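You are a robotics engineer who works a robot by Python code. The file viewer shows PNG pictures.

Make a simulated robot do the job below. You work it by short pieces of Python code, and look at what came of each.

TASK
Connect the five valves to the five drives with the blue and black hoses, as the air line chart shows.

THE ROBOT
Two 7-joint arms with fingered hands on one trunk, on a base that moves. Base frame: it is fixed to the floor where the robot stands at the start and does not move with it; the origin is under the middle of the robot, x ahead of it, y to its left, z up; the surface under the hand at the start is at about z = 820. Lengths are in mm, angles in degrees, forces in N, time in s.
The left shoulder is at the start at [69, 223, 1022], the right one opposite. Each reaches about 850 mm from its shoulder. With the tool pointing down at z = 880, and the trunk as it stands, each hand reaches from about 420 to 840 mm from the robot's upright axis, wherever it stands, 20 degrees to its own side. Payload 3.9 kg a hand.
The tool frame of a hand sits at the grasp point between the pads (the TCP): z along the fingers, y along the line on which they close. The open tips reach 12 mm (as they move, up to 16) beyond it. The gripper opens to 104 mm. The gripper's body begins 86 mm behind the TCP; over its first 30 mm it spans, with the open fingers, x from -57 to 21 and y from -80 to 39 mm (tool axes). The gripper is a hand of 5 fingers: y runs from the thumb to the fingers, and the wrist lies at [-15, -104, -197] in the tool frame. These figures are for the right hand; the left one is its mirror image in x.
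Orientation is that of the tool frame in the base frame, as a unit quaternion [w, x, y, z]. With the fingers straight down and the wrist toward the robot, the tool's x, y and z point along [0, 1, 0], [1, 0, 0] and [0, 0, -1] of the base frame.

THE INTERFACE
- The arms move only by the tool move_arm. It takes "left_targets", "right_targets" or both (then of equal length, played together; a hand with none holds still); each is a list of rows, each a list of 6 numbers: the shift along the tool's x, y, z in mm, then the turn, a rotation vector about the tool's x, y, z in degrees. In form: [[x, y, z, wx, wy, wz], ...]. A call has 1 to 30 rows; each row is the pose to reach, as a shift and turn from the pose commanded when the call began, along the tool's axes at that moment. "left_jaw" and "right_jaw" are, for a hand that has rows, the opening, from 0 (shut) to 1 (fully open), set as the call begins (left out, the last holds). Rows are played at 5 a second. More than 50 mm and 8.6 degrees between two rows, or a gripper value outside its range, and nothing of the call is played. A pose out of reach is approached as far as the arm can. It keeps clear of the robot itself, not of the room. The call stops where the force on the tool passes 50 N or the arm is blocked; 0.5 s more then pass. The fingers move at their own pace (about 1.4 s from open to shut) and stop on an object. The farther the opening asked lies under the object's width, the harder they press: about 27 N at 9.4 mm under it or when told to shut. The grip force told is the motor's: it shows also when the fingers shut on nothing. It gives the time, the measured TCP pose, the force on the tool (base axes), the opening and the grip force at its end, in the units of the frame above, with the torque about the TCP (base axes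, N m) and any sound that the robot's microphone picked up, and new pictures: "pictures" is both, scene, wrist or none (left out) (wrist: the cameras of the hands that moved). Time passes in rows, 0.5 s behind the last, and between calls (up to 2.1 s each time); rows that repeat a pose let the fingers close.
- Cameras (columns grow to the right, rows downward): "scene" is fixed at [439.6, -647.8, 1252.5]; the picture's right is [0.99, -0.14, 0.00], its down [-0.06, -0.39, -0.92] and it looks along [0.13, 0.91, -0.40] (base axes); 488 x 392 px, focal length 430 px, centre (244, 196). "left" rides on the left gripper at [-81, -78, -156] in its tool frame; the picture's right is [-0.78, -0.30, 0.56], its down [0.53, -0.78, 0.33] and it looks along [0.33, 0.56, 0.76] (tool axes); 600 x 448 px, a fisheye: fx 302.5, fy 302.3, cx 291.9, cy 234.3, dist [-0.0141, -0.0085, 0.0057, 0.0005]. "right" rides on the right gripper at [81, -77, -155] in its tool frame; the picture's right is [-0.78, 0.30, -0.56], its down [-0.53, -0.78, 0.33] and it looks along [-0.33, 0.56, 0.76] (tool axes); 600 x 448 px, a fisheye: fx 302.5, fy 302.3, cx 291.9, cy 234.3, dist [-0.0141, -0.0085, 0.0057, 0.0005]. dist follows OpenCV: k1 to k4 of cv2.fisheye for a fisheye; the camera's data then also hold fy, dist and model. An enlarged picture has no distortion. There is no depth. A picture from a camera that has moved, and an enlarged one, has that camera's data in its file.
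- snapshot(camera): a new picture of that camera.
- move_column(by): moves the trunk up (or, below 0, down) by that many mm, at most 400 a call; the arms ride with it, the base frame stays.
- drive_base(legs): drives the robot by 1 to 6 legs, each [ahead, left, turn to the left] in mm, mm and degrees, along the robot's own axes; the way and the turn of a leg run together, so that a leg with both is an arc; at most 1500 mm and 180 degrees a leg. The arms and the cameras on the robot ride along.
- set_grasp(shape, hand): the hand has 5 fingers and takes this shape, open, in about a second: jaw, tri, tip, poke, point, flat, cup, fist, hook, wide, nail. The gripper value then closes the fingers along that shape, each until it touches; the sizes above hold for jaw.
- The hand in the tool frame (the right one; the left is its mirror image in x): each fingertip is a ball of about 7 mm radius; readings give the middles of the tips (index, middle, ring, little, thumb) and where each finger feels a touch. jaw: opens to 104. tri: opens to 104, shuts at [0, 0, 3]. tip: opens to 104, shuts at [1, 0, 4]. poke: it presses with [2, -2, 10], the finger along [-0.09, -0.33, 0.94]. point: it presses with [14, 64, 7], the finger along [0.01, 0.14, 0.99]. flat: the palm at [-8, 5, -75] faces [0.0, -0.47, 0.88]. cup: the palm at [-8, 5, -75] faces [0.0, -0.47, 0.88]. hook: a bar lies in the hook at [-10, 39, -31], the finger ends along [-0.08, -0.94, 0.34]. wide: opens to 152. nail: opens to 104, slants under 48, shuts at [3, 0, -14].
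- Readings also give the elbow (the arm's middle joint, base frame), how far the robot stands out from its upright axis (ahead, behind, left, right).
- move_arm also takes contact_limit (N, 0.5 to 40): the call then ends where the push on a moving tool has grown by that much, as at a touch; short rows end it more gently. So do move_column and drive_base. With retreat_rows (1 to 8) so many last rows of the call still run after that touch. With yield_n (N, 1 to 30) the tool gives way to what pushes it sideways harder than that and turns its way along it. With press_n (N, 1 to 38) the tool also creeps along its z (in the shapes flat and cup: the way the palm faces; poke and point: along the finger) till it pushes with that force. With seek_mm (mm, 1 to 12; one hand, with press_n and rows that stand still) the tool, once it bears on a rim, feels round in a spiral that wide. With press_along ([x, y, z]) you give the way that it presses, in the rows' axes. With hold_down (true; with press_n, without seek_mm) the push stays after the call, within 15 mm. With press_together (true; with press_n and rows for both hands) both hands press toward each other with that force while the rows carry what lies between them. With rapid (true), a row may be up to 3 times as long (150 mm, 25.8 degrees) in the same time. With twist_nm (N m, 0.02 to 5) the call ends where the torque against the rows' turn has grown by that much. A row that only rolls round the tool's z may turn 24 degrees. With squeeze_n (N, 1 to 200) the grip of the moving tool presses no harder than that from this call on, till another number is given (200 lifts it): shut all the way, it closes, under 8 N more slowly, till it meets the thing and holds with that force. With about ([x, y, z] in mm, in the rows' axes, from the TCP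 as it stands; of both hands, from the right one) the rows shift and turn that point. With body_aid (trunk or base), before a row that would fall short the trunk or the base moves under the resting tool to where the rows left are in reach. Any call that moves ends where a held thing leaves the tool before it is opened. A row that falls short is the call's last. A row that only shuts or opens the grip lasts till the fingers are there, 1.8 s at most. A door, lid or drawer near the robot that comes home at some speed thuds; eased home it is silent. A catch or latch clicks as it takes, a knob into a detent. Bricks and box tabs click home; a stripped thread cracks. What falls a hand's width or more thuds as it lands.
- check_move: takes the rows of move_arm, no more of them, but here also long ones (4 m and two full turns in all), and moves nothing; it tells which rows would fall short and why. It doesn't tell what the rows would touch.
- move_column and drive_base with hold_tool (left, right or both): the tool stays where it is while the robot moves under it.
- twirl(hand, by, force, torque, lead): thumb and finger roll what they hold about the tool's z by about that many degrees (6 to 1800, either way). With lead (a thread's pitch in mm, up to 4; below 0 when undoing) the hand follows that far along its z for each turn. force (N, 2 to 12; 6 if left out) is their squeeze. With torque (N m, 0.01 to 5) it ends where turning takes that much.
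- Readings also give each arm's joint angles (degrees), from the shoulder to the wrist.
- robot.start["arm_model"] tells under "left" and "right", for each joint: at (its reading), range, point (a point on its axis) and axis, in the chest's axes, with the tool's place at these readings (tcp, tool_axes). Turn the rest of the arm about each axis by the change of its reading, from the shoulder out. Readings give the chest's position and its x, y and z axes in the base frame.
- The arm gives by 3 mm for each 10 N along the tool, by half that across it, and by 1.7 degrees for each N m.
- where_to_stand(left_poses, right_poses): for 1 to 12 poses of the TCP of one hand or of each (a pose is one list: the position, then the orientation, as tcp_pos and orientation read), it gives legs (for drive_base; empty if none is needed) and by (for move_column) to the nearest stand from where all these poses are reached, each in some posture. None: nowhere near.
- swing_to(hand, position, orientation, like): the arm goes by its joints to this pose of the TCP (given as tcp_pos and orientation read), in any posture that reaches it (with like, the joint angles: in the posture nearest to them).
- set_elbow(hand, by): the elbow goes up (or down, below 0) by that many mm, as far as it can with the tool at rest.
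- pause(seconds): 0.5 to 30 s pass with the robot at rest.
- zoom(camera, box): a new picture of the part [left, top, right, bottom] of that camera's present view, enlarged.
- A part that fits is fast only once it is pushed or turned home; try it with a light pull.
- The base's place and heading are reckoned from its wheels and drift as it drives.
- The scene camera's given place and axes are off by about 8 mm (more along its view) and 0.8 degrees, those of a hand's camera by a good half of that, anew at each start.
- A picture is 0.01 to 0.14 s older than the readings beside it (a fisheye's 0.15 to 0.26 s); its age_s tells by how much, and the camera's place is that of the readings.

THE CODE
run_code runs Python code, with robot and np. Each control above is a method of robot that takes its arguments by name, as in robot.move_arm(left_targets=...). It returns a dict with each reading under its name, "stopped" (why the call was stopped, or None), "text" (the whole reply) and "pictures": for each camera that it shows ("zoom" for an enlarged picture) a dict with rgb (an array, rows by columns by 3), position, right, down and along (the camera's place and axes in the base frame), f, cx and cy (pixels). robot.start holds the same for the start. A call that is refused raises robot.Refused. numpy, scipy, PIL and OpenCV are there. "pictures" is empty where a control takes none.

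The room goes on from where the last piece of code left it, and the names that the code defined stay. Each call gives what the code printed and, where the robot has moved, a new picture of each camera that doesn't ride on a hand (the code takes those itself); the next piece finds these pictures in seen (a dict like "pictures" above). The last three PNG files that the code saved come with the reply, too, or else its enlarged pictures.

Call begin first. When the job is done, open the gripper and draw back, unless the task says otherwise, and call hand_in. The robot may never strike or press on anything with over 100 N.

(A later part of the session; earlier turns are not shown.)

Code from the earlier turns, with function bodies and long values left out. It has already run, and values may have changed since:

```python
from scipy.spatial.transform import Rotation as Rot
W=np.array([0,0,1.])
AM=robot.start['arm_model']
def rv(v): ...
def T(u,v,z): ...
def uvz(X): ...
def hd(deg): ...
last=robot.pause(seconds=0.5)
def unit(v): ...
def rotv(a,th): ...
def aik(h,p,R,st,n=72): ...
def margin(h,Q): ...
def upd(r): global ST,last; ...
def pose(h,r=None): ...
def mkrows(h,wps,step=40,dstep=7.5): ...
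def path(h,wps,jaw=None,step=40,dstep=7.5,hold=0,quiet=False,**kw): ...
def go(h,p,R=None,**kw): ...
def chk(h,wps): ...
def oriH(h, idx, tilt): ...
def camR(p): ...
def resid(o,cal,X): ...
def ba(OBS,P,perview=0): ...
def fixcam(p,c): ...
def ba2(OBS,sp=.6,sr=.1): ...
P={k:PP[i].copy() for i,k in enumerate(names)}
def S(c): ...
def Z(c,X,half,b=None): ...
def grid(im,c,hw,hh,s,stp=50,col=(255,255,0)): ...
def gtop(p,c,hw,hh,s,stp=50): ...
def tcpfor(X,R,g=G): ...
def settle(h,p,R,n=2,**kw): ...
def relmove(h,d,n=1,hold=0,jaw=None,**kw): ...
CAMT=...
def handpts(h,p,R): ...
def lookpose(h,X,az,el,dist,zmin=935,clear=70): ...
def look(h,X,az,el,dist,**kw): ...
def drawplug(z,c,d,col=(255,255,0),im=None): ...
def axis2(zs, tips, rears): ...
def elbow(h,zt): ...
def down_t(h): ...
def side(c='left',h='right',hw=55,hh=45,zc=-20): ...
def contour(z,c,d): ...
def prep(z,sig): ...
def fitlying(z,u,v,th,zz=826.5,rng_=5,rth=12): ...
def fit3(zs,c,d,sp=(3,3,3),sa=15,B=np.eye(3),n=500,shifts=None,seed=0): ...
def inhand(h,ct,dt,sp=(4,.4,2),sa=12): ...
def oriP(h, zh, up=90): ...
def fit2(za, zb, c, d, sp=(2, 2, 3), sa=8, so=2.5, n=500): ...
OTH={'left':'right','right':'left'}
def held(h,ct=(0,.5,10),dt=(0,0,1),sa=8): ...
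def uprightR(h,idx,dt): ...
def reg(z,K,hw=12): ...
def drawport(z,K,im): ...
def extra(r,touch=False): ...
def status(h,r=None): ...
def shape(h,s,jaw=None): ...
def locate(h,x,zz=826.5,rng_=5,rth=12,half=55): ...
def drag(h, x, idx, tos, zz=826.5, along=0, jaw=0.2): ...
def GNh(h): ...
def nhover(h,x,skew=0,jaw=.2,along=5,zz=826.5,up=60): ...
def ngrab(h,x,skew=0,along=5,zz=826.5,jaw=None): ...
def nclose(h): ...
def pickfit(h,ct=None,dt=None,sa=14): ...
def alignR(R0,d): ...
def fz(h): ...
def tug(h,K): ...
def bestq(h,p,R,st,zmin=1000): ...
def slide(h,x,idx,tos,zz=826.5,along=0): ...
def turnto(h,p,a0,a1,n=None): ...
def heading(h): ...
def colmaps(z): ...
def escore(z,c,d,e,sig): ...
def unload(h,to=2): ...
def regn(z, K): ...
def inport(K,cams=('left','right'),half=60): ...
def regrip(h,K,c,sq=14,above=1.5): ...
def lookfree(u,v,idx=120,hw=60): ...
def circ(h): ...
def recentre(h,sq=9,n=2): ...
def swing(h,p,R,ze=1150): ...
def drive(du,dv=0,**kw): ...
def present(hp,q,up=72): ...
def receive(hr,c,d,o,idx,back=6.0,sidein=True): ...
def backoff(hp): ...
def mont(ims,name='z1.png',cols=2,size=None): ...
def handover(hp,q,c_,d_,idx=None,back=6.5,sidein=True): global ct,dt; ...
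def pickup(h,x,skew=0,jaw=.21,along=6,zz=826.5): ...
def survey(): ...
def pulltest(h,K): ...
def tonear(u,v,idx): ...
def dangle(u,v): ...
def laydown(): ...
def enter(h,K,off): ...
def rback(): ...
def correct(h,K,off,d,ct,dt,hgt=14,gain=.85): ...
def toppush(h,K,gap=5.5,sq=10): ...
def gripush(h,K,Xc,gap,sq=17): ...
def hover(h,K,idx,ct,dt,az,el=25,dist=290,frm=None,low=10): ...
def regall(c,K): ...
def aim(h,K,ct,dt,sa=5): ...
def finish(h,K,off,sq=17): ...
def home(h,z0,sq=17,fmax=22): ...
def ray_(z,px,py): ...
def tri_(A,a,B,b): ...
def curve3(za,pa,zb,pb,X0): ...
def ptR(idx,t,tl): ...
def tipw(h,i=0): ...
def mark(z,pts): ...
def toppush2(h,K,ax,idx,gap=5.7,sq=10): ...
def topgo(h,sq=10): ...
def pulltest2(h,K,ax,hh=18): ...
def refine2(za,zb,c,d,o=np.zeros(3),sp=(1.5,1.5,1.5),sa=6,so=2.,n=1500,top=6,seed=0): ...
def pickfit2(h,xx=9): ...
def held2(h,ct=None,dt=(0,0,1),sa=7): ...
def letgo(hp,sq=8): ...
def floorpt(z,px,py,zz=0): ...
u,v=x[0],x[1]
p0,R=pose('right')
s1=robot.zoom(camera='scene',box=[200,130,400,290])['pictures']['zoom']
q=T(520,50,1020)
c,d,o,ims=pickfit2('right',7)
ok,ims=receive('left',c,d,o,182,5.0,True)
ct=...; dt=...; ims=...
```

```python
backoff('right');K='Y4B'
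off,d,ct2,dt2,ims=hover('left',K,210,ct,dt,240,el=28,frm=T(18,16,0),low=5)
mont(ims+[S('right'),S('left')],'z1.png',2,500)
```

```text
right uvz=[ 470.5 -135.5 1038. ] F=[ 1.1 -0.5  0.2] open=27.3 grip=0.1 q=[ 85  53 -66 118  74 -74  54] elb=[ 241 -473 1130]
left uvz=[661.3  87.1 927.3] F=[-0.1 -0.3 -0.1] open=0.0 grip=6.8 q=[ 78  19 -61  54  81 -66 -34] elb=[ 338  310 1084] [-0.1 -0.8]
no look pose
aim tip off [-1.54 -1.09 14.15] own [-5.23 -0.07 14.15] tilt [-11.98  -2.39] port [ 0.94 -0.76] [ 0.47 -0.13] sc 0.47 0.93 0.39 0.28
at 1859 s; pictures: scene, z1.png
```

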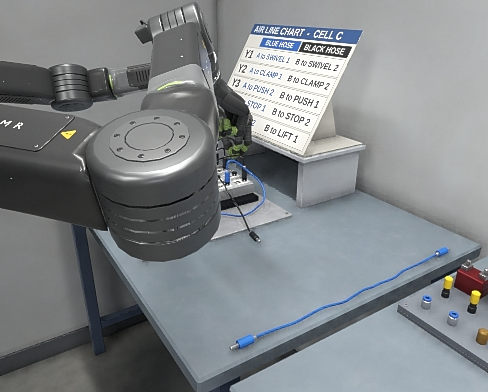

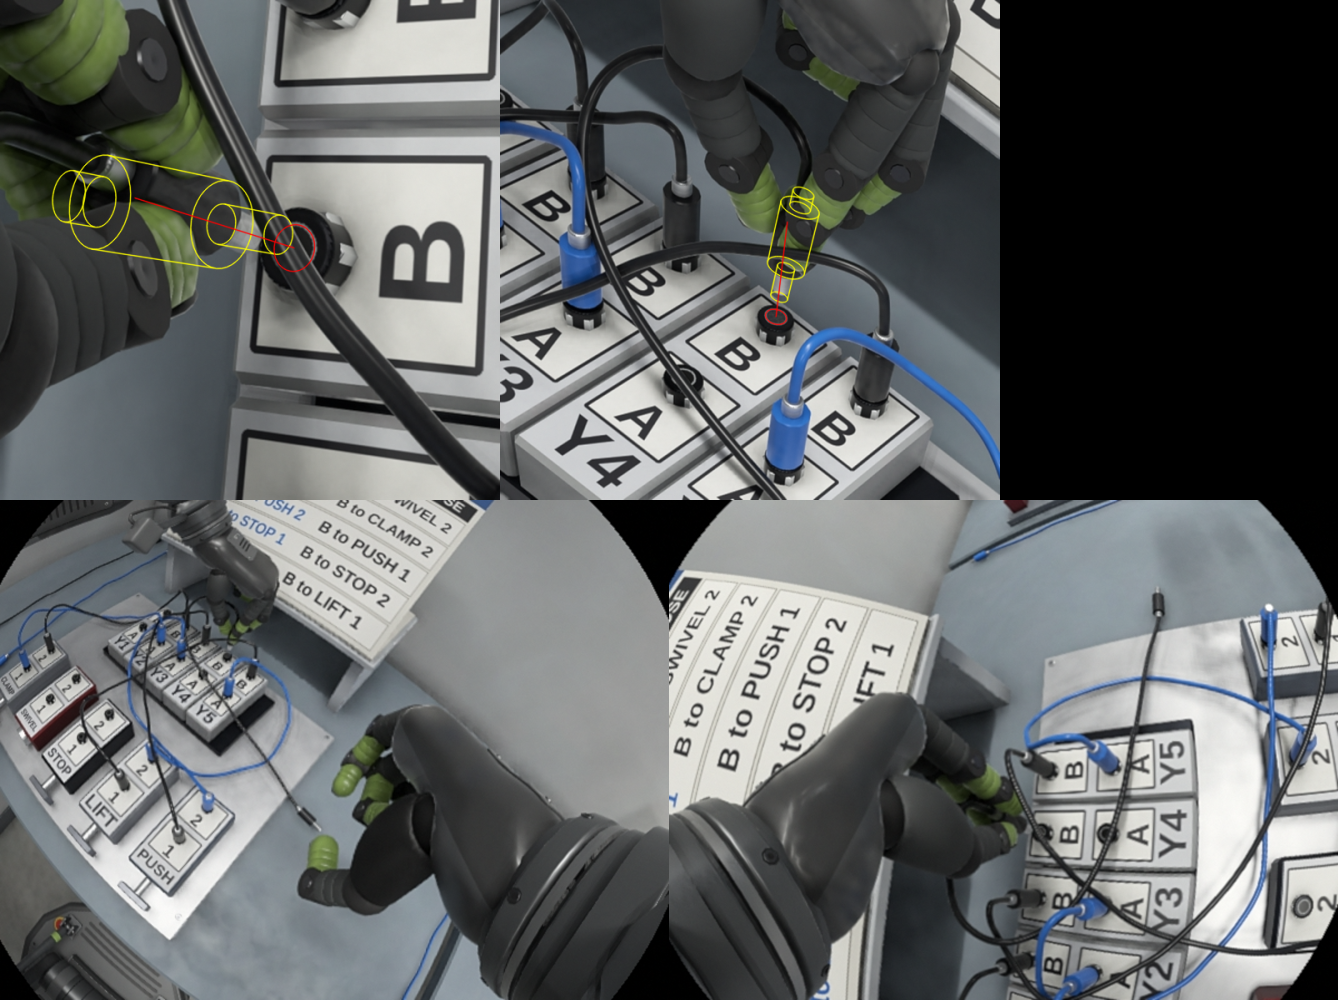

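```python
def aim(h,K,ct,dt,sa=5):
    p,Rm=pose(h);c=p+Rm@ct
    za,oa,s1=regall(h,K);zb,ob,s2=regall(OTH[h],K);o0=np.zeros(3) if oa is None else oa
    c,d,o,e1,e2=refine2(za,zb,c-o0,Rm@dt,sp=(1.2,1.2,1.5),sa=sa,so=1.5,n=1500)
    A=[];b=[]
    for z,cc in((za,c),(zb,c+o)):
        n=unit(np.cross(W,P[K]-z['position']));A.append(n[:2]);b.append((cc+24.5*d-P[K])@n)
    A=np.array(A);t0=(c+24.5*d-P[K])
    off=t0[:2]+np.linalg.lstsq(np.vstack([A,.25*np.eye(2)]),np.r_[np.array(b)-A@t0[:2],0,0],rcond=None)[0]
    off=np.r_[off,t0[2]]
    print('aim tip off',uvz(off),'own',uvz(t0),'tilt',np.degrees(uvz(d)[:2]),'port',None if oa is None else uvz(oa)[:2],None if ob is None else uvz(ob)[:2],'sc %.2f %.2f %.2f %.2f'%(s1,s2,e1,e2))
    return off,d,Rm.T@(c+o0-p),Rm.T@d,[drawport(za,K,drawplug(za,c,d)),drawport(zb,K,drawplug(zb,c+o,d))]
for az,el,dist in ((255,22,300),(262,25,320),(265,30,340),(245,20,320),(230,22,300)):
    b_=lookpose('right',P[K]+[0,0,10],az,el,dist,zmin=965,clear=100);print(az,el,dist,None if b_ is None else (round(b_[0],1),uvz(b_[1]).round(0)))
print(last['left_fingertips'],extra(last,True))
```

```text
255 22 300 (np.float64(10.4), array([ 567.,    7., 1035.]))
262 25 320 (np.float64(12.5), array([ 575.,  -14., 1047.]))
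265 30 340 (np.float64(18.1), array([ 532.,  -47., 1020.]))
245 20 320 (np.float64(11.7), array([698., -88., 991.]))
230 22 300 (np.float64(18.6), array([ 671., -108.,  987.]))
[[-10.0, 3.7, 4.7], [10.3, 2.1, 2.6], [25.1, -3.7, -66.1], [37.2, -4.8, -70.3], [0.6, -11.6, 3.4]] left_touch: [[-7.7, 2.2, 3.9], [5.2, 0.4, 2.6], -, -, [0.0, -4.9, 2.4]]
at 1859 s; pictures: none, as the robot has not moved
```

```python
look('right',P[K]+[0,0,10],265,30,340,zmin=965,clear=100)
off,d,ct2,dt2,ims=aim('left',K,np.array([0,-2,11.5]),unit(np.array([-.03,-.05,1])),sa=6)
print(ct2,dt2)
mont(ims,'z1.png',2,600)
```

```text
right uvz=[ 534.   -46.4 1018.9] F=[-0.1  0.4 -0.2] open=27.3 grip=0.1 q=[ 70  36 -60  76 124 -76 125] elb=[ 288 -404 1056]
aim tip off [ 0.85  0.53 12.85] own [ 1.7   0.34 12.85] tilt [ 2.28 -2.59] port [-0.06 -1.34] None sc -1.00 0.24 0.35 0.43
[-0.04 -2.54 12.16] [-0.05  0.05  1.  ]
at 1864 s; pictures: scene, z1.png
```

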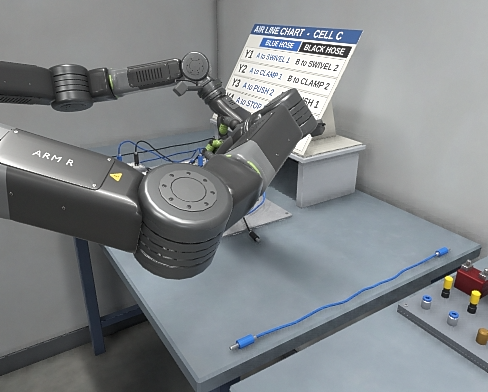

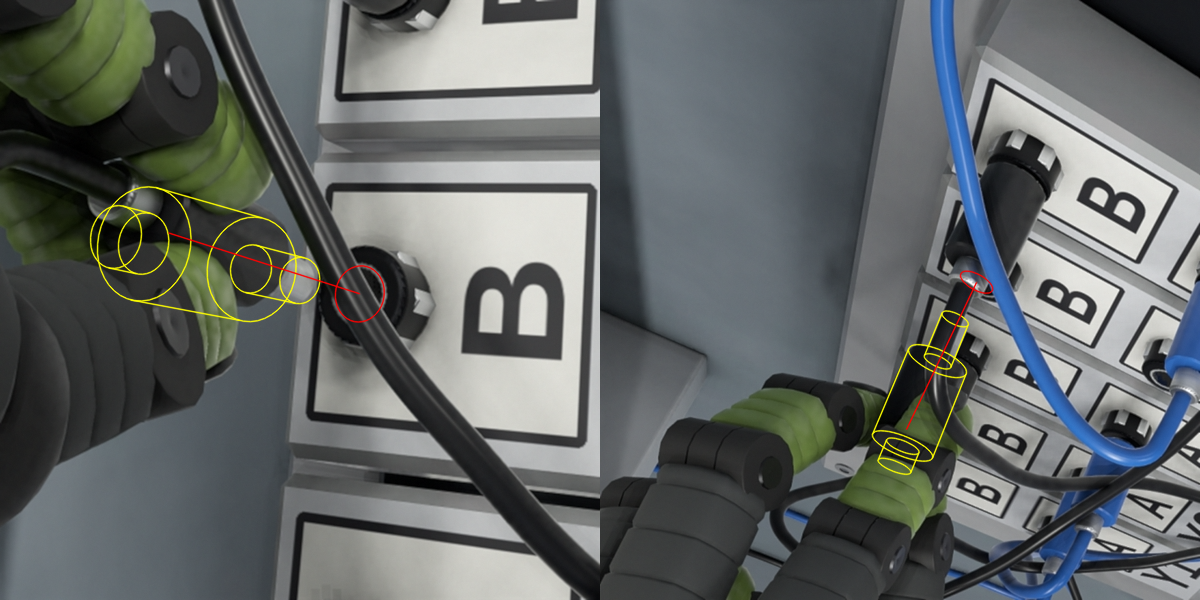

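```python
p,Rm=pose('right');go('right',p+T(-10,-60,30),Rm)
look('right',P[K]+[0,0,10],234,22,300,zmin=965,clear=100)
off,d,ct2,dt2,ims=aim('left',K,np.array([-.2,-1.0,11.5]),unit(np.array([0,-.1,1])),sa=4)
print(ct2,dt2)
mont(ims,'z1.png',2,600)
```

```text
>> right hand out of reach, approached as far as the arm can: row 14 (row 14: joint 5, 7 at its end (1 is at the shoulder); short by 7.0 mm and 8.0 degrees)
Traceback (most recent call last):
  File "code196", line 2, in <module>
    look('right',P[K]+[0,0,10],234,22,300,zmin=965,clear=100)
    ~~~~^^^^^^^^^^^^^^^^^^^^^^^^^^^^^^^^^^^^^^^^^^^^^^^^^^^^^
  File "code23", line 29, in look
    path(h,wps);print(status(h))
    ~~~~^^^^^^^
  File "code9", line 37, in path
    r=upd(robot.move_arm(**a,**kw));rows=rows[k:]
          ~~~~~~~~~~~~~~^^^^^^^^^^
Refused: row 1 steps farther than a row can; nothing moved
at 1868 s; pictures: scene
```

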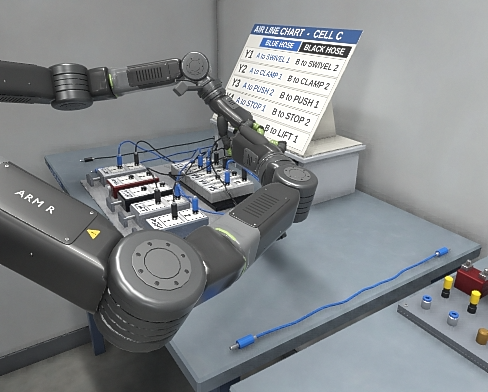

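```python
print(status('right'));p,Rm=pose('right');print(uvz(Rm.T).round(2))
b=S('right');print('cam',uvz(b['position']),uvz(np.array(b['along'])))
print(uvz(handpts('right',p,Rm)).round(0))
mont([b,S('left')],'z1.png',2,450)
```

```text
right uvz=[ 611.  -104.1 1023.7] F=[0.9 0.4 1.1] open=27.3 grip=0.0 q=[ 54  41 -53  77 163 -49 173] elb=[ 242 -428 1001]
[[ 0.04  0.18 -0.98]
 [-0.62  0.78  0.11]
 [ 0.78  0.6   0.14]]
cam [ 537.18 -252.06  907.01] [0.24 0.83 0.5 ]
[[ 600.  -85. 1027.]
 [ 627. -119. 1022.]
 [ 550. -117. 1064.]
 [ 563. -102. 1033.]
 [ 527. -124. 1007.]
 [ 520. -143. 1059.]
 [ 581. -178. 1009.]
 [ 541. -210. 1017.]
 [ 540. -243.  914.]
 [ 532. -255. 1009.]
 [ 520. -307.  999.]]
at 1868 s; pictures: z1.png
```

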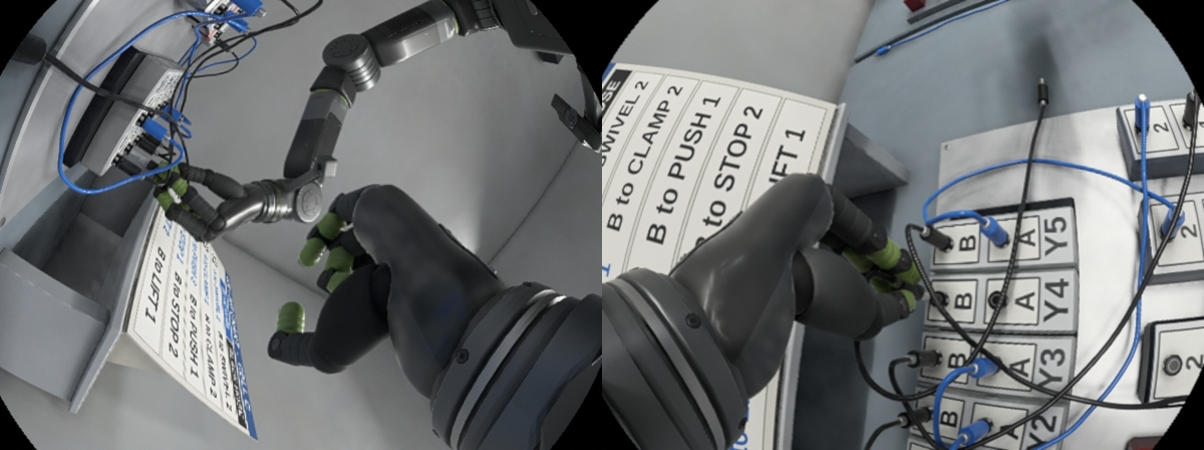

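```python
def pathmin(h,wps):
    rows=mkrows(h,wps,20,5);o=OTH[h];op=handpts(o,*pose(o));zs=[];cl=[];um=[]
    for p_,R_ in rows:
        hp=handpts(h,p_,R_);zs.append(hp[:,2].min());cl.append(np.linalg.norm(hp[:,None]-op[None],axis=2).min());um.append(uvz(hp)[:,0].max())
    return round(min(zs)),round(min(cl)),round(max(um))
wps=[(p+T(-20,-30,60),Rm),(T(520,-170,1080),oriH('right',105,0))]
print(pathmin('right',wps));print(chk('right',wps))
```

```text
(929, 163, 622)
right hand would fall short: row 1, 2, 3, 4, 5, 6, 7 (row 1: joint 5, 7 at its end (1 is at the shoulder); short by 61.0 mm and 1.0 degrees; another posture of the arm reaches the last pose; with body_aid the robot looks for a place from which the rows are in reach)
right fingertips at the last pose, as now bent (base frame): [[559.0, 73.0, 1093.0], [547.0, 49.0, 1126.0], [555.0, 35.0, 1134.0], [561.0, 25.0, 1141.0], [527.0, 47.0, 1094.0]]
at 1868 s; pictures: scene
```

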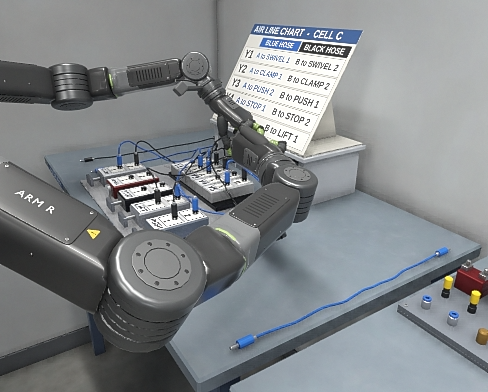

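```python
def fk(h,q,st=None):
    st=ST if st is None else st
    m=AM[h];A=unit(m['axis']);Pt=np.array(m['point']);p=np.array(m['tcp'],float);R=np.array(m['tool_axes'],float).T
    for i in range(6,-1,-1):
        Ri=rotv(A[i],np.radians(q[i]-m['at'][i]));p=Ri@(p-Pt[i])+Pt[i];R=Ri@R
    return st[1]@p+st[0],Rot.from_matrix(st[1]@R).as_matrix()
qa=np.array(last['right_joint angles']);pf,Rf=fk('right',qa);print(uvz(pf-p),np.degrees(Rot.from_matrix(Rf.T@Rm).magnitude()))
def jpath(h,qs,n=4):
    qa=np.array(last[h+'_joint angles']);p,Rm=pose(h);pf,Rf=fk(h,qa);wps=[]
    for qb in qs:
        qb=np.array(qb,float)
        for i in range(n):
            pp,RR=fk(h,qa+(qb-qa)*(i+1)/n);wps.append((pp+(p-pf),RR@Rf.T@Rm))
        qa=qb
    return wps
wps=jpath('right',[[72,46,-58,84,128,-74,122],[85,53,-66,112,78,-74,58]])
print(pathmin('right',wps),[uvz(w[0]).round(0).tolist() for w in wps]);print(chk('right',wps)[:300])
```

```text
[-0.38 -0.68 -0.51] 0.2522851144584159
(919, 153, 623) [[590.0, -94.0, 1049.0], [566.0, -88.0, 1065.0], [543.0, -89.0, 1072.0], [523.0, -98.0, 1071.0], [502.0, -97.0, 1057.0], [488.0, -107.0, 1043.0], [484.0, -124.0, 1034.0], [488.0, -147.0, 1036.0]]
right hand would fall short: row 10, 11, 12 (row 10: joint 5, 7 at its end (1 is at the shoulder); short by 5.0 mm and 178.0 degrees; another posture of the arm reaches the last pose; with body_aid the robot looks for a place from which the rows are in reach)
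right fingertips at the last pose, as no
at 1868 s; pictures: scene
```

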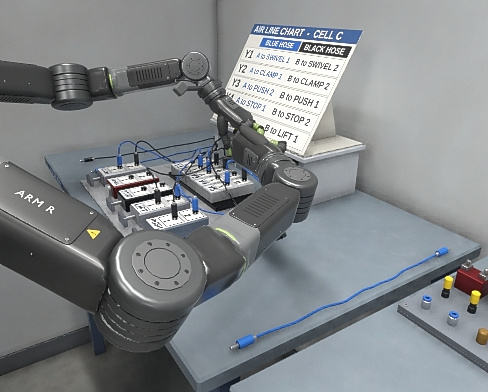

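```python
path('right',wps[:4],step=25,dstep=7);print(status('right'))
wps2=jpath('right',[[85,53,-66,112,78,-74,58]]);print(pathmin('right',wps2))
path('right',wps2,step=25,dstep=7);print(status('right'))
def lookpose2(h,X,az,el,dist,zmin=965,clear=100,maxrot=125):
    C=X+dist*(np.cos(np.radians(el))*hd(az)+np.sin(np.radians(el))*W);d=unit(X-C);ct,cr=CAMT[h];s=1 if h=='left' else -1
    o=OTH[h];op=handpts(o,*pose(o));q0=np.array(last[h+'_joint angles']);out=[]
    for ax,ay in [(28,0),(28,-18),(38,10),(15,-25),(42,-12),(-5,-28)]:
        dc=rv([-ay,s*ax,0])@[0,0,1];dt=cr@dc
        a=np.cross(dt,d);R0=rotv(unit(a),np.arctan2(np.linalg.norm(a),dt@d))
        for ro in range(0,360,15):
            R=rotv(d,np.radians(ro))@R0;p=C-R@ct;hp=handpts(h,p,R);hu=uvz(hp)
            if hp[:,2].min()<zmin or ((hu[:,0]>715)&(hu[:,1]>-120)&(hu[:,1]<400)).any(): continue
            if np.linalg.norm(hp[:,None]-op[None],axis=2).min()<clear: continue
            if np.degrees(Rot.from_matrix(pose(h)[1].T@R).magnitude())>maxrot: continue
            Q,E=aik(h,p,R,ST,24);k=(E[:,2]>1020)&(Q[:,5]<0)&(Q[:,1]<90)
            if not k.any(): continue
            sc=np.minimum(margin(h,Q[k]),35)-.08*np.abs(Q[k]-q0).sum(1);i=sc.argmax();out.append((sc[i],p,R,Q[k][i]))
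    return sorted(out,key=lambda t:-t[0])
def look(h,X,az,el,dist,zmin=965,clear=100,**kw):
    for b in lookpose2(h,X,az,el,dist,zmin,clear,**kw)[:6]:
        p0,R0=pose(h);wps=[(b[1],b[2])]
        if np.linalg.norm(p0-b[1])>120 and min(p0[2],b[1][2])<1020:
            m=(p0+b[1])/2;m[2]=max(m[2],1030);wps=[(m,R0@Rot.from_rotvec(Rot.from_matrix(R0.T@b[2]).as_rotvec()/2).as_matrix())]+wps
        zm,cl,um=pathmin(h,wps)
        if zm<zmin-8 or cl<min(clear,90): continue
        if 'fall short' in chk(h,wps): continue
        path(h,wps);print(status(h));return True
    print('no look pose');return False
for az,el,dist in ((234,24,300),(240,26,320),(228,28,300),(222,30,300)):
    print(az,[(round(b[0]),uvz(b[1]).round(0).tolist()) for b in lookpose2('right',P[K]+[0,0,10],az,el,dist)[:2]])
```

```text
right uvz=[ 523.6  -97.7 1069.8] F=[0.  0.3 0.2] open=27.3 grip=0.0 q=[ 70  46 -56  84 126 -75 123] elb=[ 259 -446 1072]
(1015, 205, 612)
right uvz=[ 488.8 -146.8 1034.6] F=[-0.   0.2 -0.3] open=27.3 grip=0.1 q=[ 83  53 -64 112  77 -75  58] elb=[ 245 -476 1125]
234 [(18, [681.0, -80.0, 984.0]), (17, [686.0, -96.0, 1005.0])]
240 [(17, [689.0, -97.0, 976.0]), (17, [689.0, -82.0, 1003.0])]
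228 [(20, [672.0, -96.0, 1007.0]), (20, [667.0, -79.0, 989.0])]
222 [(22, [655.0, -97.0, 1006.0]), (21, [652.0, -78.0, 990.0])]
at 1876 s; pictures: scene
```

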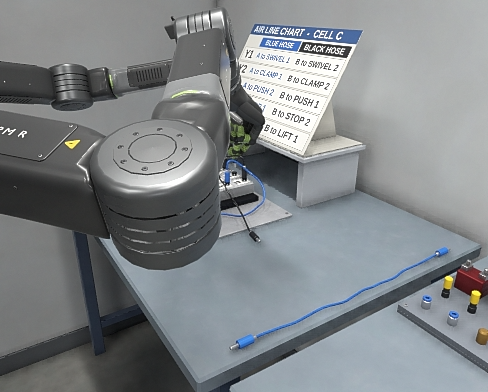

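```python
look('right',P[K]+[0,0,10],237,25,305)
off,d,ct2,dt2,ims=aim('left',K,np.array([-.2,-1.0,11.5]),unit(np.array([0,-.1,1])),sa=4)
print(ct2,dt2)
mont(ims,'z1.png',2,600)
```

```text
right uvz=[690.  -82.6 988.5] F=[-0.9  0.4 -0.6] open=27.3 grip=0.0 q=[ 77  36 -75  79  91 -18 -51] elb=[ 298 -404 1083]
aim tip off [ 2.18  0.14 12.31] own [ 1.09  0.42 12.31] tilt [-1.14 -2.02] port [-0.3  -1.19] [-1.28  1.16] sc -1.00 0.90 0.34 0.23
[ 0.37 -2.16 12.4 ] [-0.09  0.01  1.  ]
at 1879 s; pictures: scene, z1.png
```

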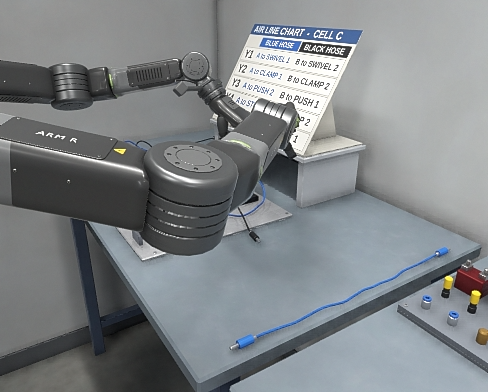

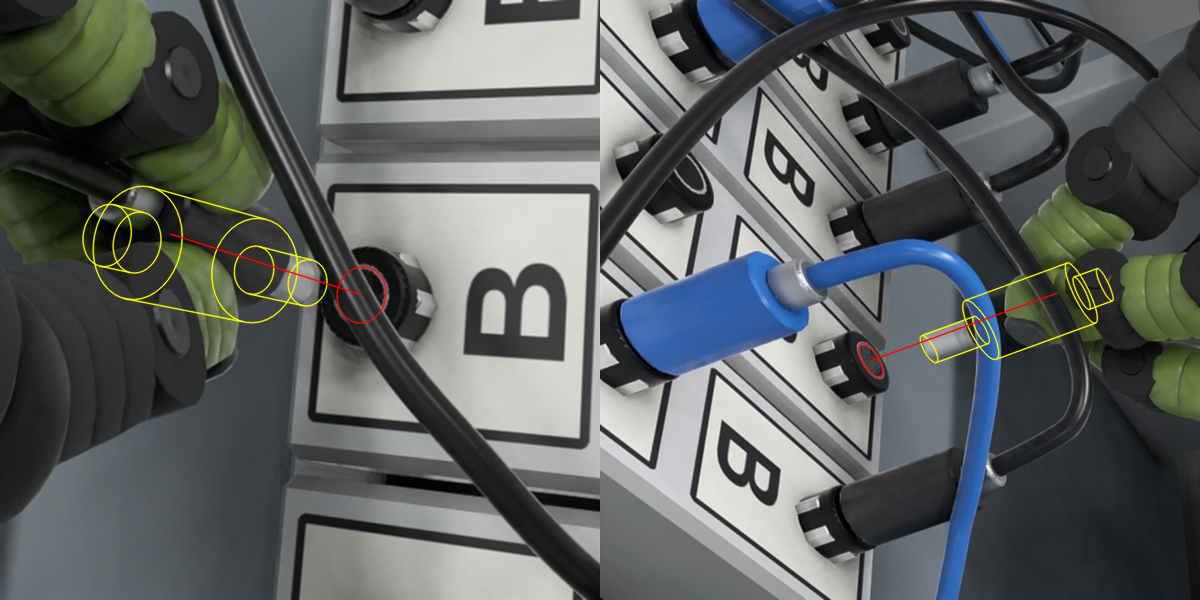

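```python
p,Rm=pose('left');tip=ct2+24.5*dt2
d=unit(T(.04,.085,-1));dt2=Rm.T@d;ct2=tip-24.5*dt2;print(ct2,dt2)
off,d,ct3,dt3,ims=correct('left',K,off,d,ct2,dt2,hgt=9,gain=.8)
mont(ims,'z1.png',2,600)
```

```text
[-2.37 -0.36 12.34] [ 0.02 -0.06  1.  ]
aim tip off [1.06 0.84 9.9 ] own [0.94 0.88 9.9 ] tilt [-1.98  0.34] port [-3.91  0.84] [-1.71  0.48] sc 0.47 0.90 0.29 0.27
at 1880 s; pictures: scene, z1.png
```

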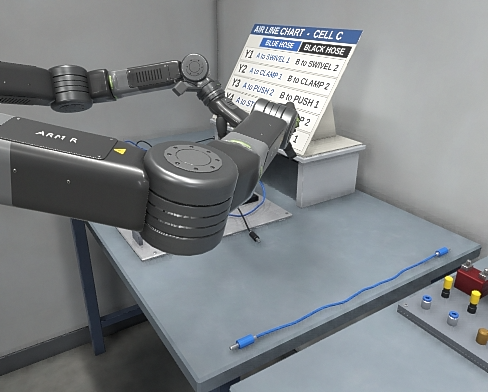

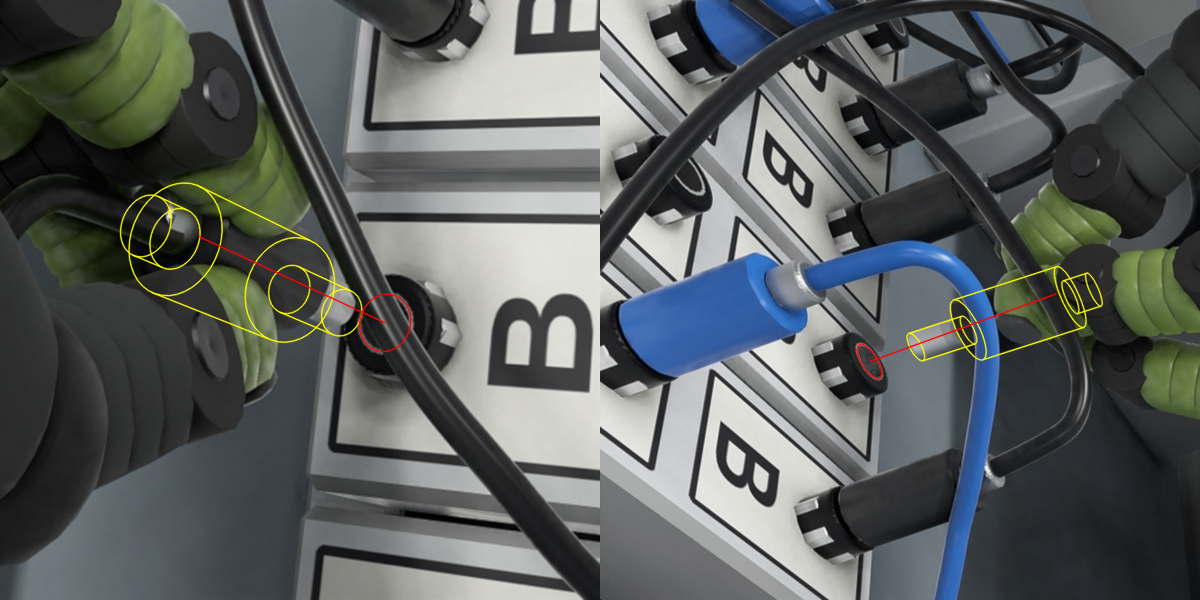

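```python
off=T(1.2,1.0,9.9)
ok,z0,ims=finish('left',K,off);print(ok)
mont(ims,'z1.png',2,550)
```

```text
enter 0.4:0.5 2.6:2.9 4.8:3.1 4.0:4.2 6.0:5.9 8.6:8.5 [0.3 1.6 8.5] [-1.3  2.5]
unloaded [-0.07  0.48  1.21] 0.0
  circ [-1.1  0.3] 11.6 2.5
left uvz=[661.4  87.  902.6] F=[-0.4  0.8  0.1] open=2.5 grip=6.9 q=[ 77  17 -62  49  84 -66 -37] elb=[ 342  300 1076] left_touch: [[-5.0, 6.6, 4.0], [4.1, 4.8, 2.5], -, -, [-1.2, -4.2, 4.1]]
   >> heard: snap
home 8.4:2.3(3) 8.7:3.8(2) 9.7:7.0(2) 9.8:9.8(4) 10.4:11.5(4) 10.7:12.8(3) 13.2:13.1(1) 12.2:13.5(2) 12.1:14.9(1) 14.5:16.2(2) 18.9:14.3(2)
snap True
tug [ 1.  -0.5 -3.3] rise 2.7 0.0
left uvz=[657.8  94.8 997. ] F=[0.2 0.5 0. ] open=21.3 grip=0.1 q=[ 85  19 -60  52  86 -74 -32] elb=[ 347  309 1121]
True
at 1912 s; pictures: scene, z1.png
```

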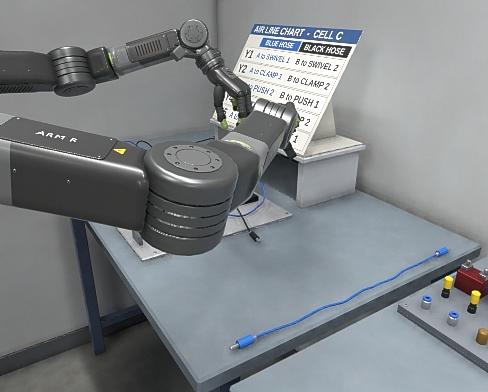

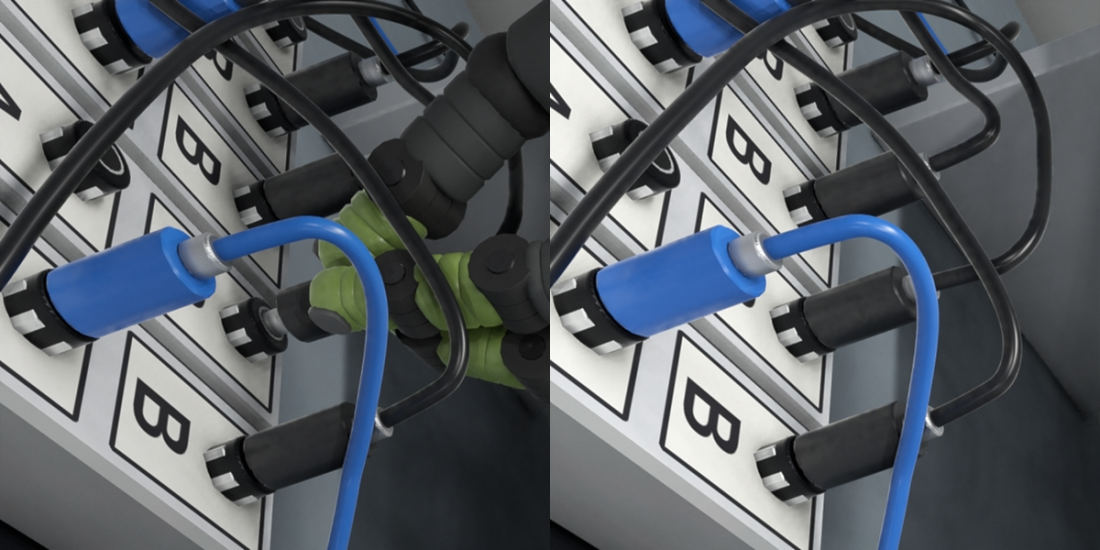

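```python
def hback(h):
    s=1 if h=='right' else -1;p,Rm=pose(h)
    wps=[(p+T(-30,-s*60,50),Rm),(T(500,VB-s*170,1050),oriH(h,100*s,0))]
    zm,cl,um=pathmin(h,wps);t=chk(h,wps)
    if zm<950 or 'fall short' in t: print('hback',zm,cl,um,t[:200]);return False
    path(h,wps);print(status(h));return True
VB=0
go('left',T(560,260,1090),oriH('left',205,0))
if hback('right'):
    ims=lookfree(565,-150,100)
    mont(ims,'z1.png',2,600)
```

```text
right uvz=[ 498.  -169.5 1049.5] F=[ 0.1  0.2 -0.8] open=27.3 grip=0.1 q=[ 95  49 -73 114  68 -84  53] elb=[ 262 -460 1165]
right uvz=[ 616.8 -187.9  930.7] F=[0.4 0.  0. ] open=27.3 grip=0.1 q=[ 87  42 -85  88  62 -61  42] elb=[ 291 -426 1128]
at 1921 s; pictures: scene, z1.png
```

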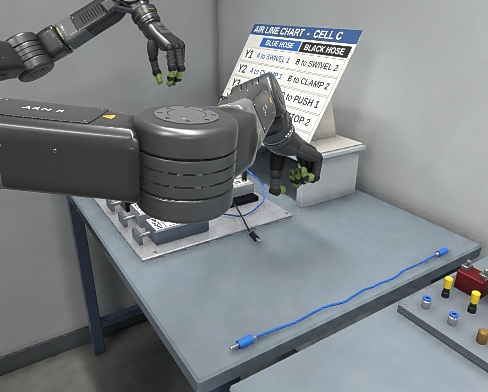

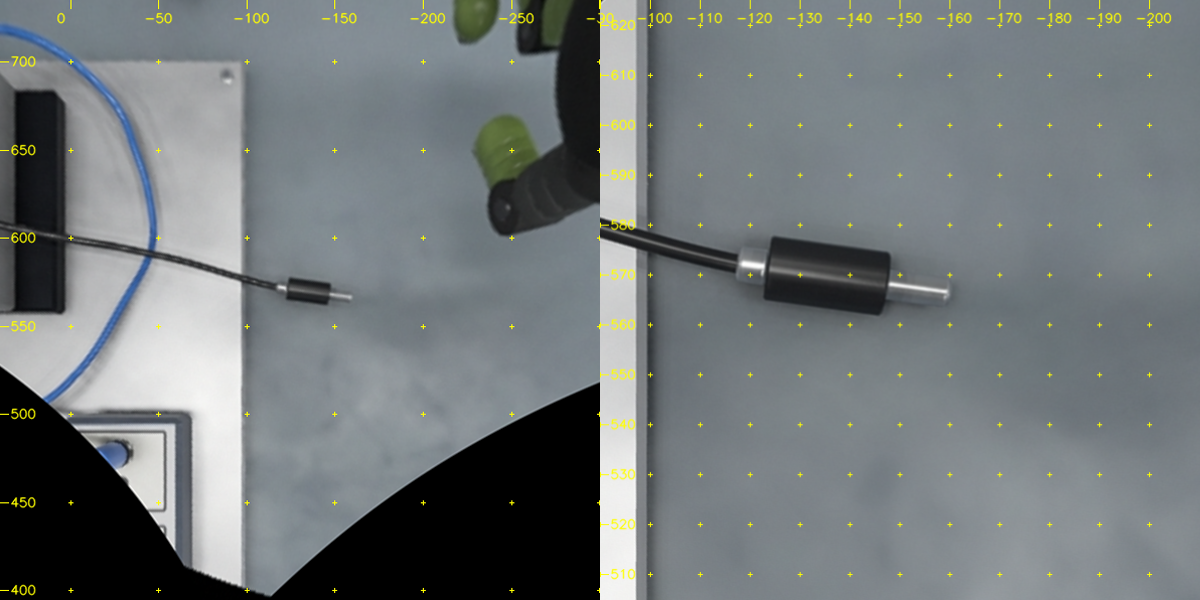

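```python
x,s,im=locate('right',(570,-135.5,263),826.5,5,10)
c_,d_,ims=pickup('right',x,jaw=.2,along=6)
if c_ is not None and last['right_opening']>4:
    q=T(520,0,1015)
    go('left',T(500,200,1090),oriH('left',200,0),jaw=.25)
    ok=present('right',q)
    go('left',q+T(-15,125,70),oriH('left',200,0),jaw=.25)
    c,d,o,i2=pickfit2('right',c_[0]+1.5);ims+=i2
mont(ims,'z1.png',2,450)
```

```text
plug [ 569.8 -135.3  262.1] score 0.75
right uvz=[ 570.1 -144.1  835.1] F=[ 0.2 -0.5  1.3] open=20.4 grip=0.1 q=[ 79  35 -92  96  41 -71  79] elb=[ 304 -399 1087]
plug [ 569.8 -135.7  262. ] score 0.53
plug [ 568.3 -135.   263. ] score 0.49
   >> stopped in row 10 (right hand): contact
right uvz=[ 567.8 -143.   812.6] F=[0.5 0.3 1.7] open=20.5 grip=0.1 q=[ 76  35 -92  94  38 -69  80] elb=[ 300 -396 1069] STOP right_touch: [[6.8, 12.7, -6.7], -, -, -, -] | stopped in row 10 (right hand): contact
right uvz=[ 568.1 -143.3  812.1] F=[-0.4 -0.4  3.7] open=8.0 grip=5.3 q=[ 76  35 -92  94  38 -69  80] elb=[ 300 -396 1069] right_touch: [[5.3, 8.4, -11.0], -, -, -, [3.2, -6.3, -15.0]]
right uvz=[ 566.9 -142.6  821.9] F=[0.3 0.1 0.3] open=6.1 grip=13.6 q=[ 77  35 -92  95  39 -70  80] elb=[ 301 -395 1075] right_touch: [[4.3, 4.9, -14.7], -, -, -, [2.8, -6.5, -14.2]]
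inhand [  5.9   -1.2  -10.89] [-1.   -0.05 -0.06] 0.41
right uvz=[ 520.3   -1.3 1015.7] F=[-0.3 -0.5  0.1] open=6.0 grip=13.0 q=[ 62  45 -66 107  71 -21  78] elb=[ 245 -440 1031]
pick c [  5.17  -1.57 -12.11] d [-1.    0.02  0.06] world [ 519.15  -11.21 1024.45] [ 0.04 -0.25 -0.97] off [ 1.08 -0.8   1.26] scores 0.59 0.38
at 1940 s; pictures: scene, z1.png
```

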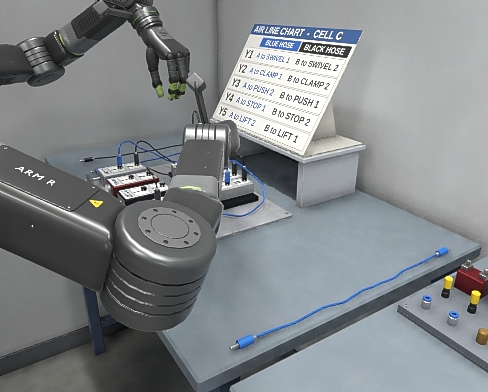

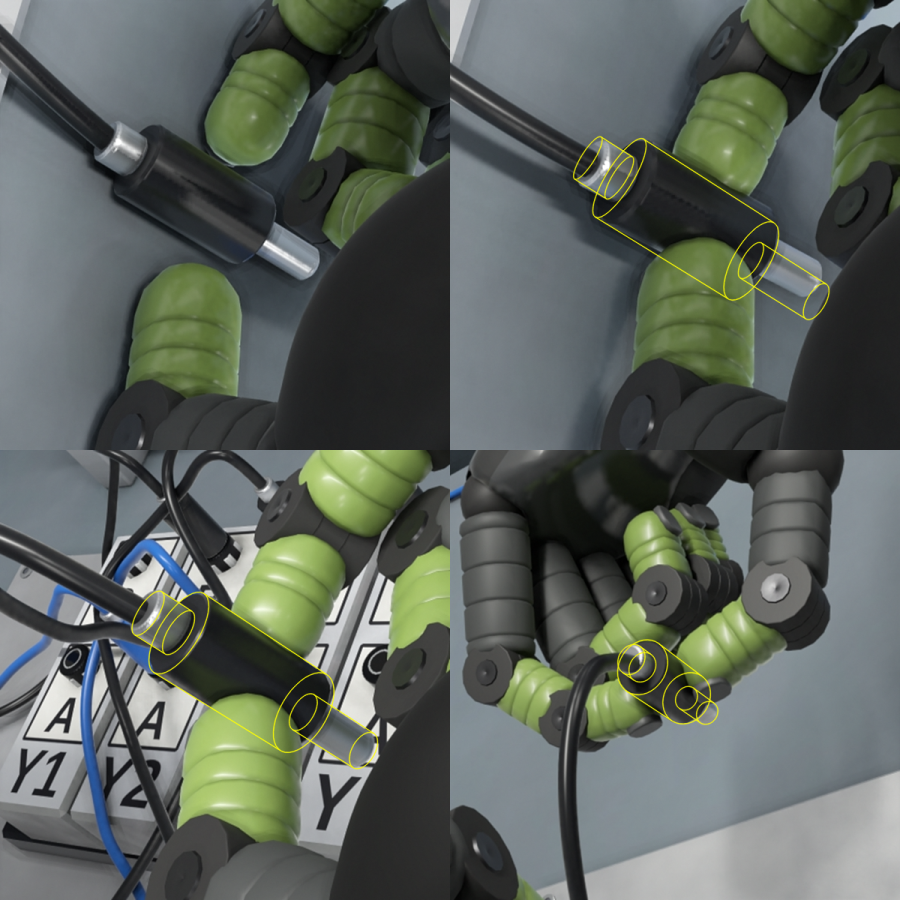

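```python
ok,ims=receive('left',c,d,o,182,7.0,True);print(ok)
mont(ims+[Z('right',c,50)],'z1.png',3,450)
```

```text
left uvz=[ 521.6   -2.6 1056.3] F=[-0.4  0.3  0.8] open=24.5 grip=0.1 q=[ 79  24 -54  82 100 -74 -36] elb=[ 330  342 1088]
recv fit [ 3.58 -0.9   0.73] [ 0.18 -0.26 -0.95] 0.43 picker view [ 0.1  -0.23 -0.97] 0.45
  circ [-0.8  1.5] 11.7 2.0
left uvz=[ 521.2  -10.8 1036.5] F=[-0.2 -0.5  0.5] open=2.0 grip=9.2 q=[ 77  23 -54  82  99 -73 -37] elb=[ 330  340 1076] left_touch: [[-6.8, 5.8, 5.3], [8.1, 4.9, 9.6], -, -, [-0.5, -3.6, 4.2]] | right_touch: [[5.0, 6.2, -15.3], -, -, -, [4.4, -7.3, -15.1]]
True
at 1950 s; pictures: scene, z1.png
```

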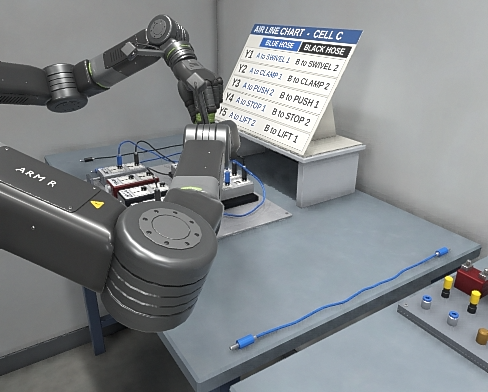

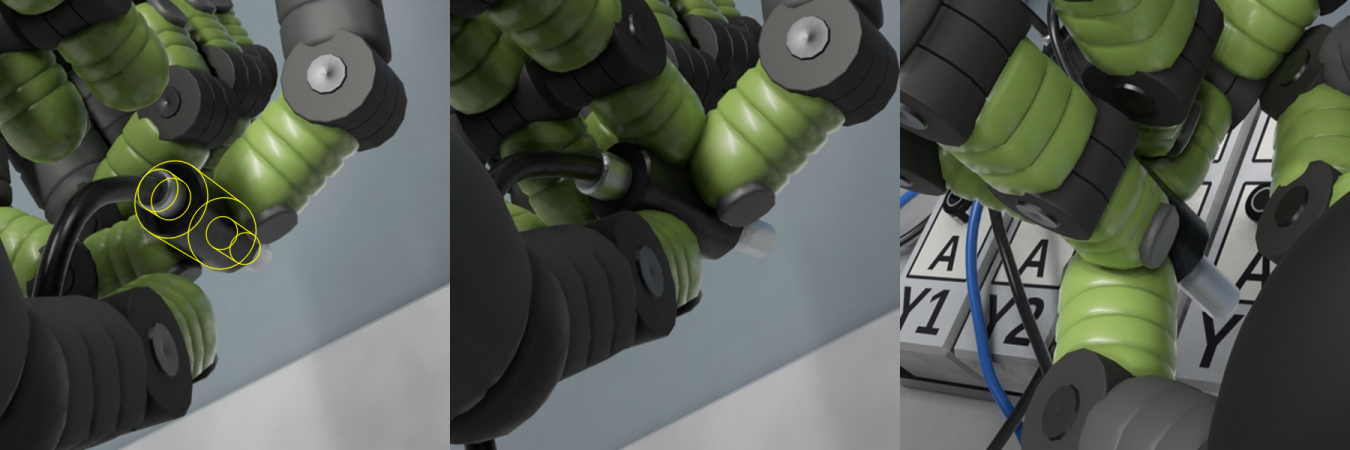

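```python
ct,dt,ims=letgo('right')
backoff('right');K='STOP2'
X=P[K]+T(-20,0,15)
ims+=[Z('left',X,80),Z('right',X,80)]
print(uvz(ims[-2]['position']),uvz(ims[-1]['position']))
mont(ims,'z1.png',2,550)
```

```text
left uvz=[ 521.3  -10.7 1036.2] F=[-0.3  0.3  0. ] open=1.7 grip=8.5 q=[ 77  23 -54  82  99 -73 -37] elb=[ 330  340 1076] left_touch: [[-6.4, 9.1, 3.9], [4.2, 5.2, 2.0], -, -, [1.3, -3.1, 3.6]] circ [-1.9  2.5] 11.0
held c [-1.27  1.31  9.82] d [-0.01 -0.1   1.  ] tip [-1.59 -1.05 34.2 ] off [-0.49  0.41  0.26] scores 0.40 0.52
right uvz=[ 475.9 -188.9 1039.1] F=[ 0.1 -0.5 -0.1] open=26.3 grip=0.0 q=[ 82  60 -62 116  79 -72  45] elb=[ 208 -498 1128]
[ 434.24  105.04 1165.86] [ 385.7  -170.25 1220.97]
at 1958 s; pictures: scene, z1.png
```

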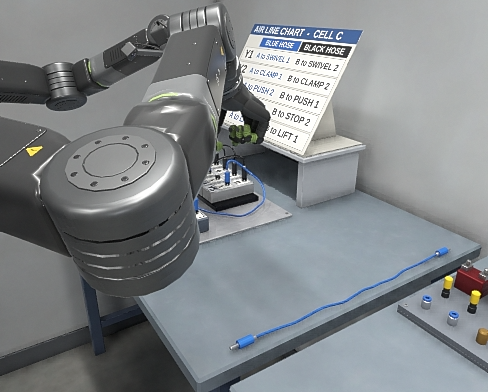

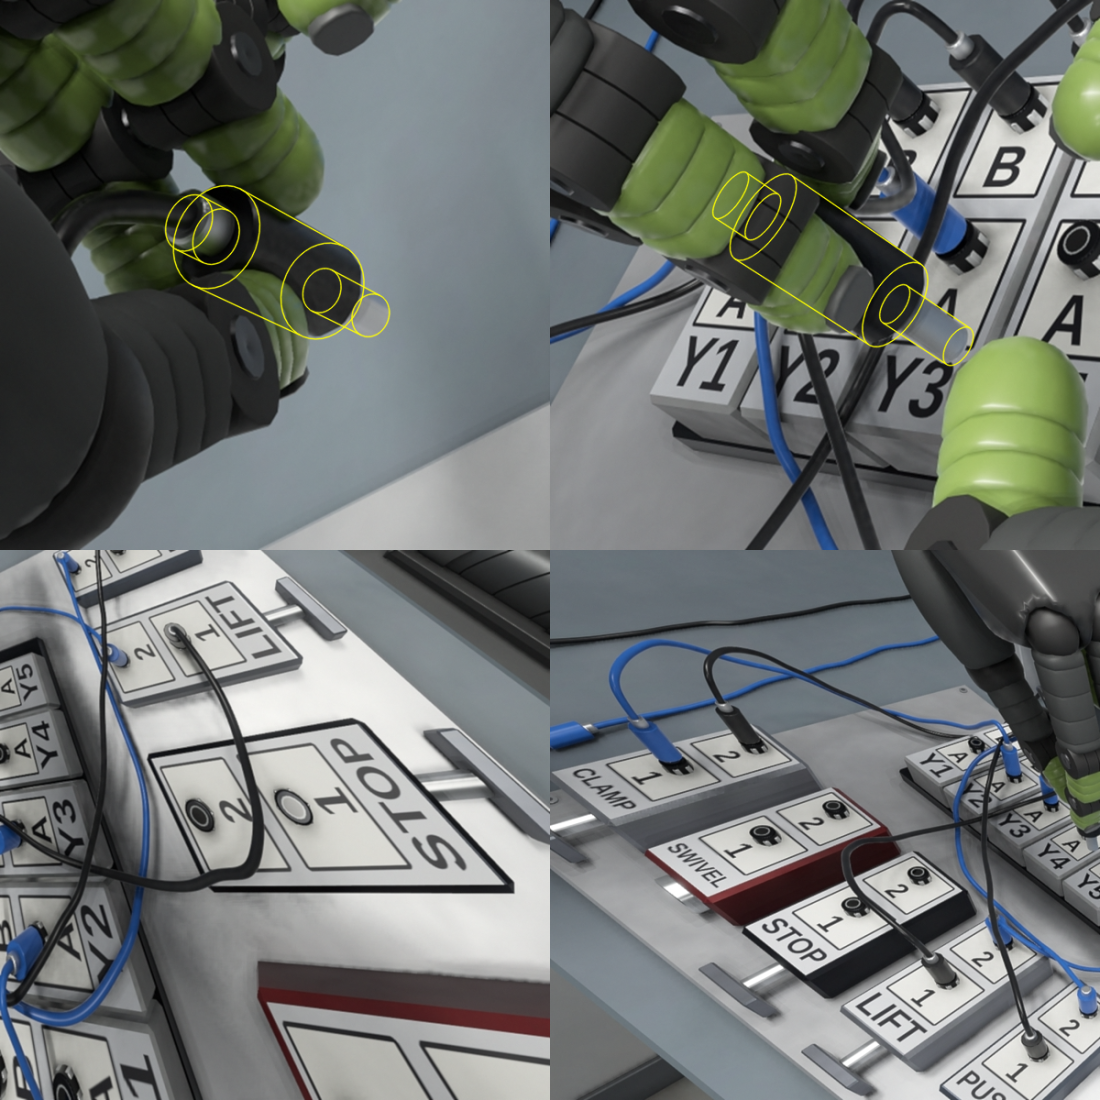

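```python
off,d,ct2,dt2,ims=hover('left',K,188,ct,dt,243,el=27,frm=T(2,-8,0),low=7)
mont(ims+[S('right'),S('left')],'z1.png',2,500)
```

```text
left uvz=[485.  141.4 920. ] F=[0.5 0.6 0.1] open=2.0 grip=7.5 q=[ 62  46 -54  96  97 -71 -42] elb=[ 243  448 1040] [-1.9  2.6]
right uvz=[535.6 -12.7 982.6] F=[ 0.1 -0.8 -0.3] open=26.3 grip=0.1 q=[ 72  43 -76 113  42 -27  -2] elb=[ 269 -435 1062]
aim tip off [-0.34  3.46 16.15] own [-1.53  4.61 16.15] tilt [-2.14  1.53] port [-0.22 -0.06] [-0.64  5.02] sc -1.00 -2.00 0.47 0.43
at 1968 s; pictures: scene, z1.png
```

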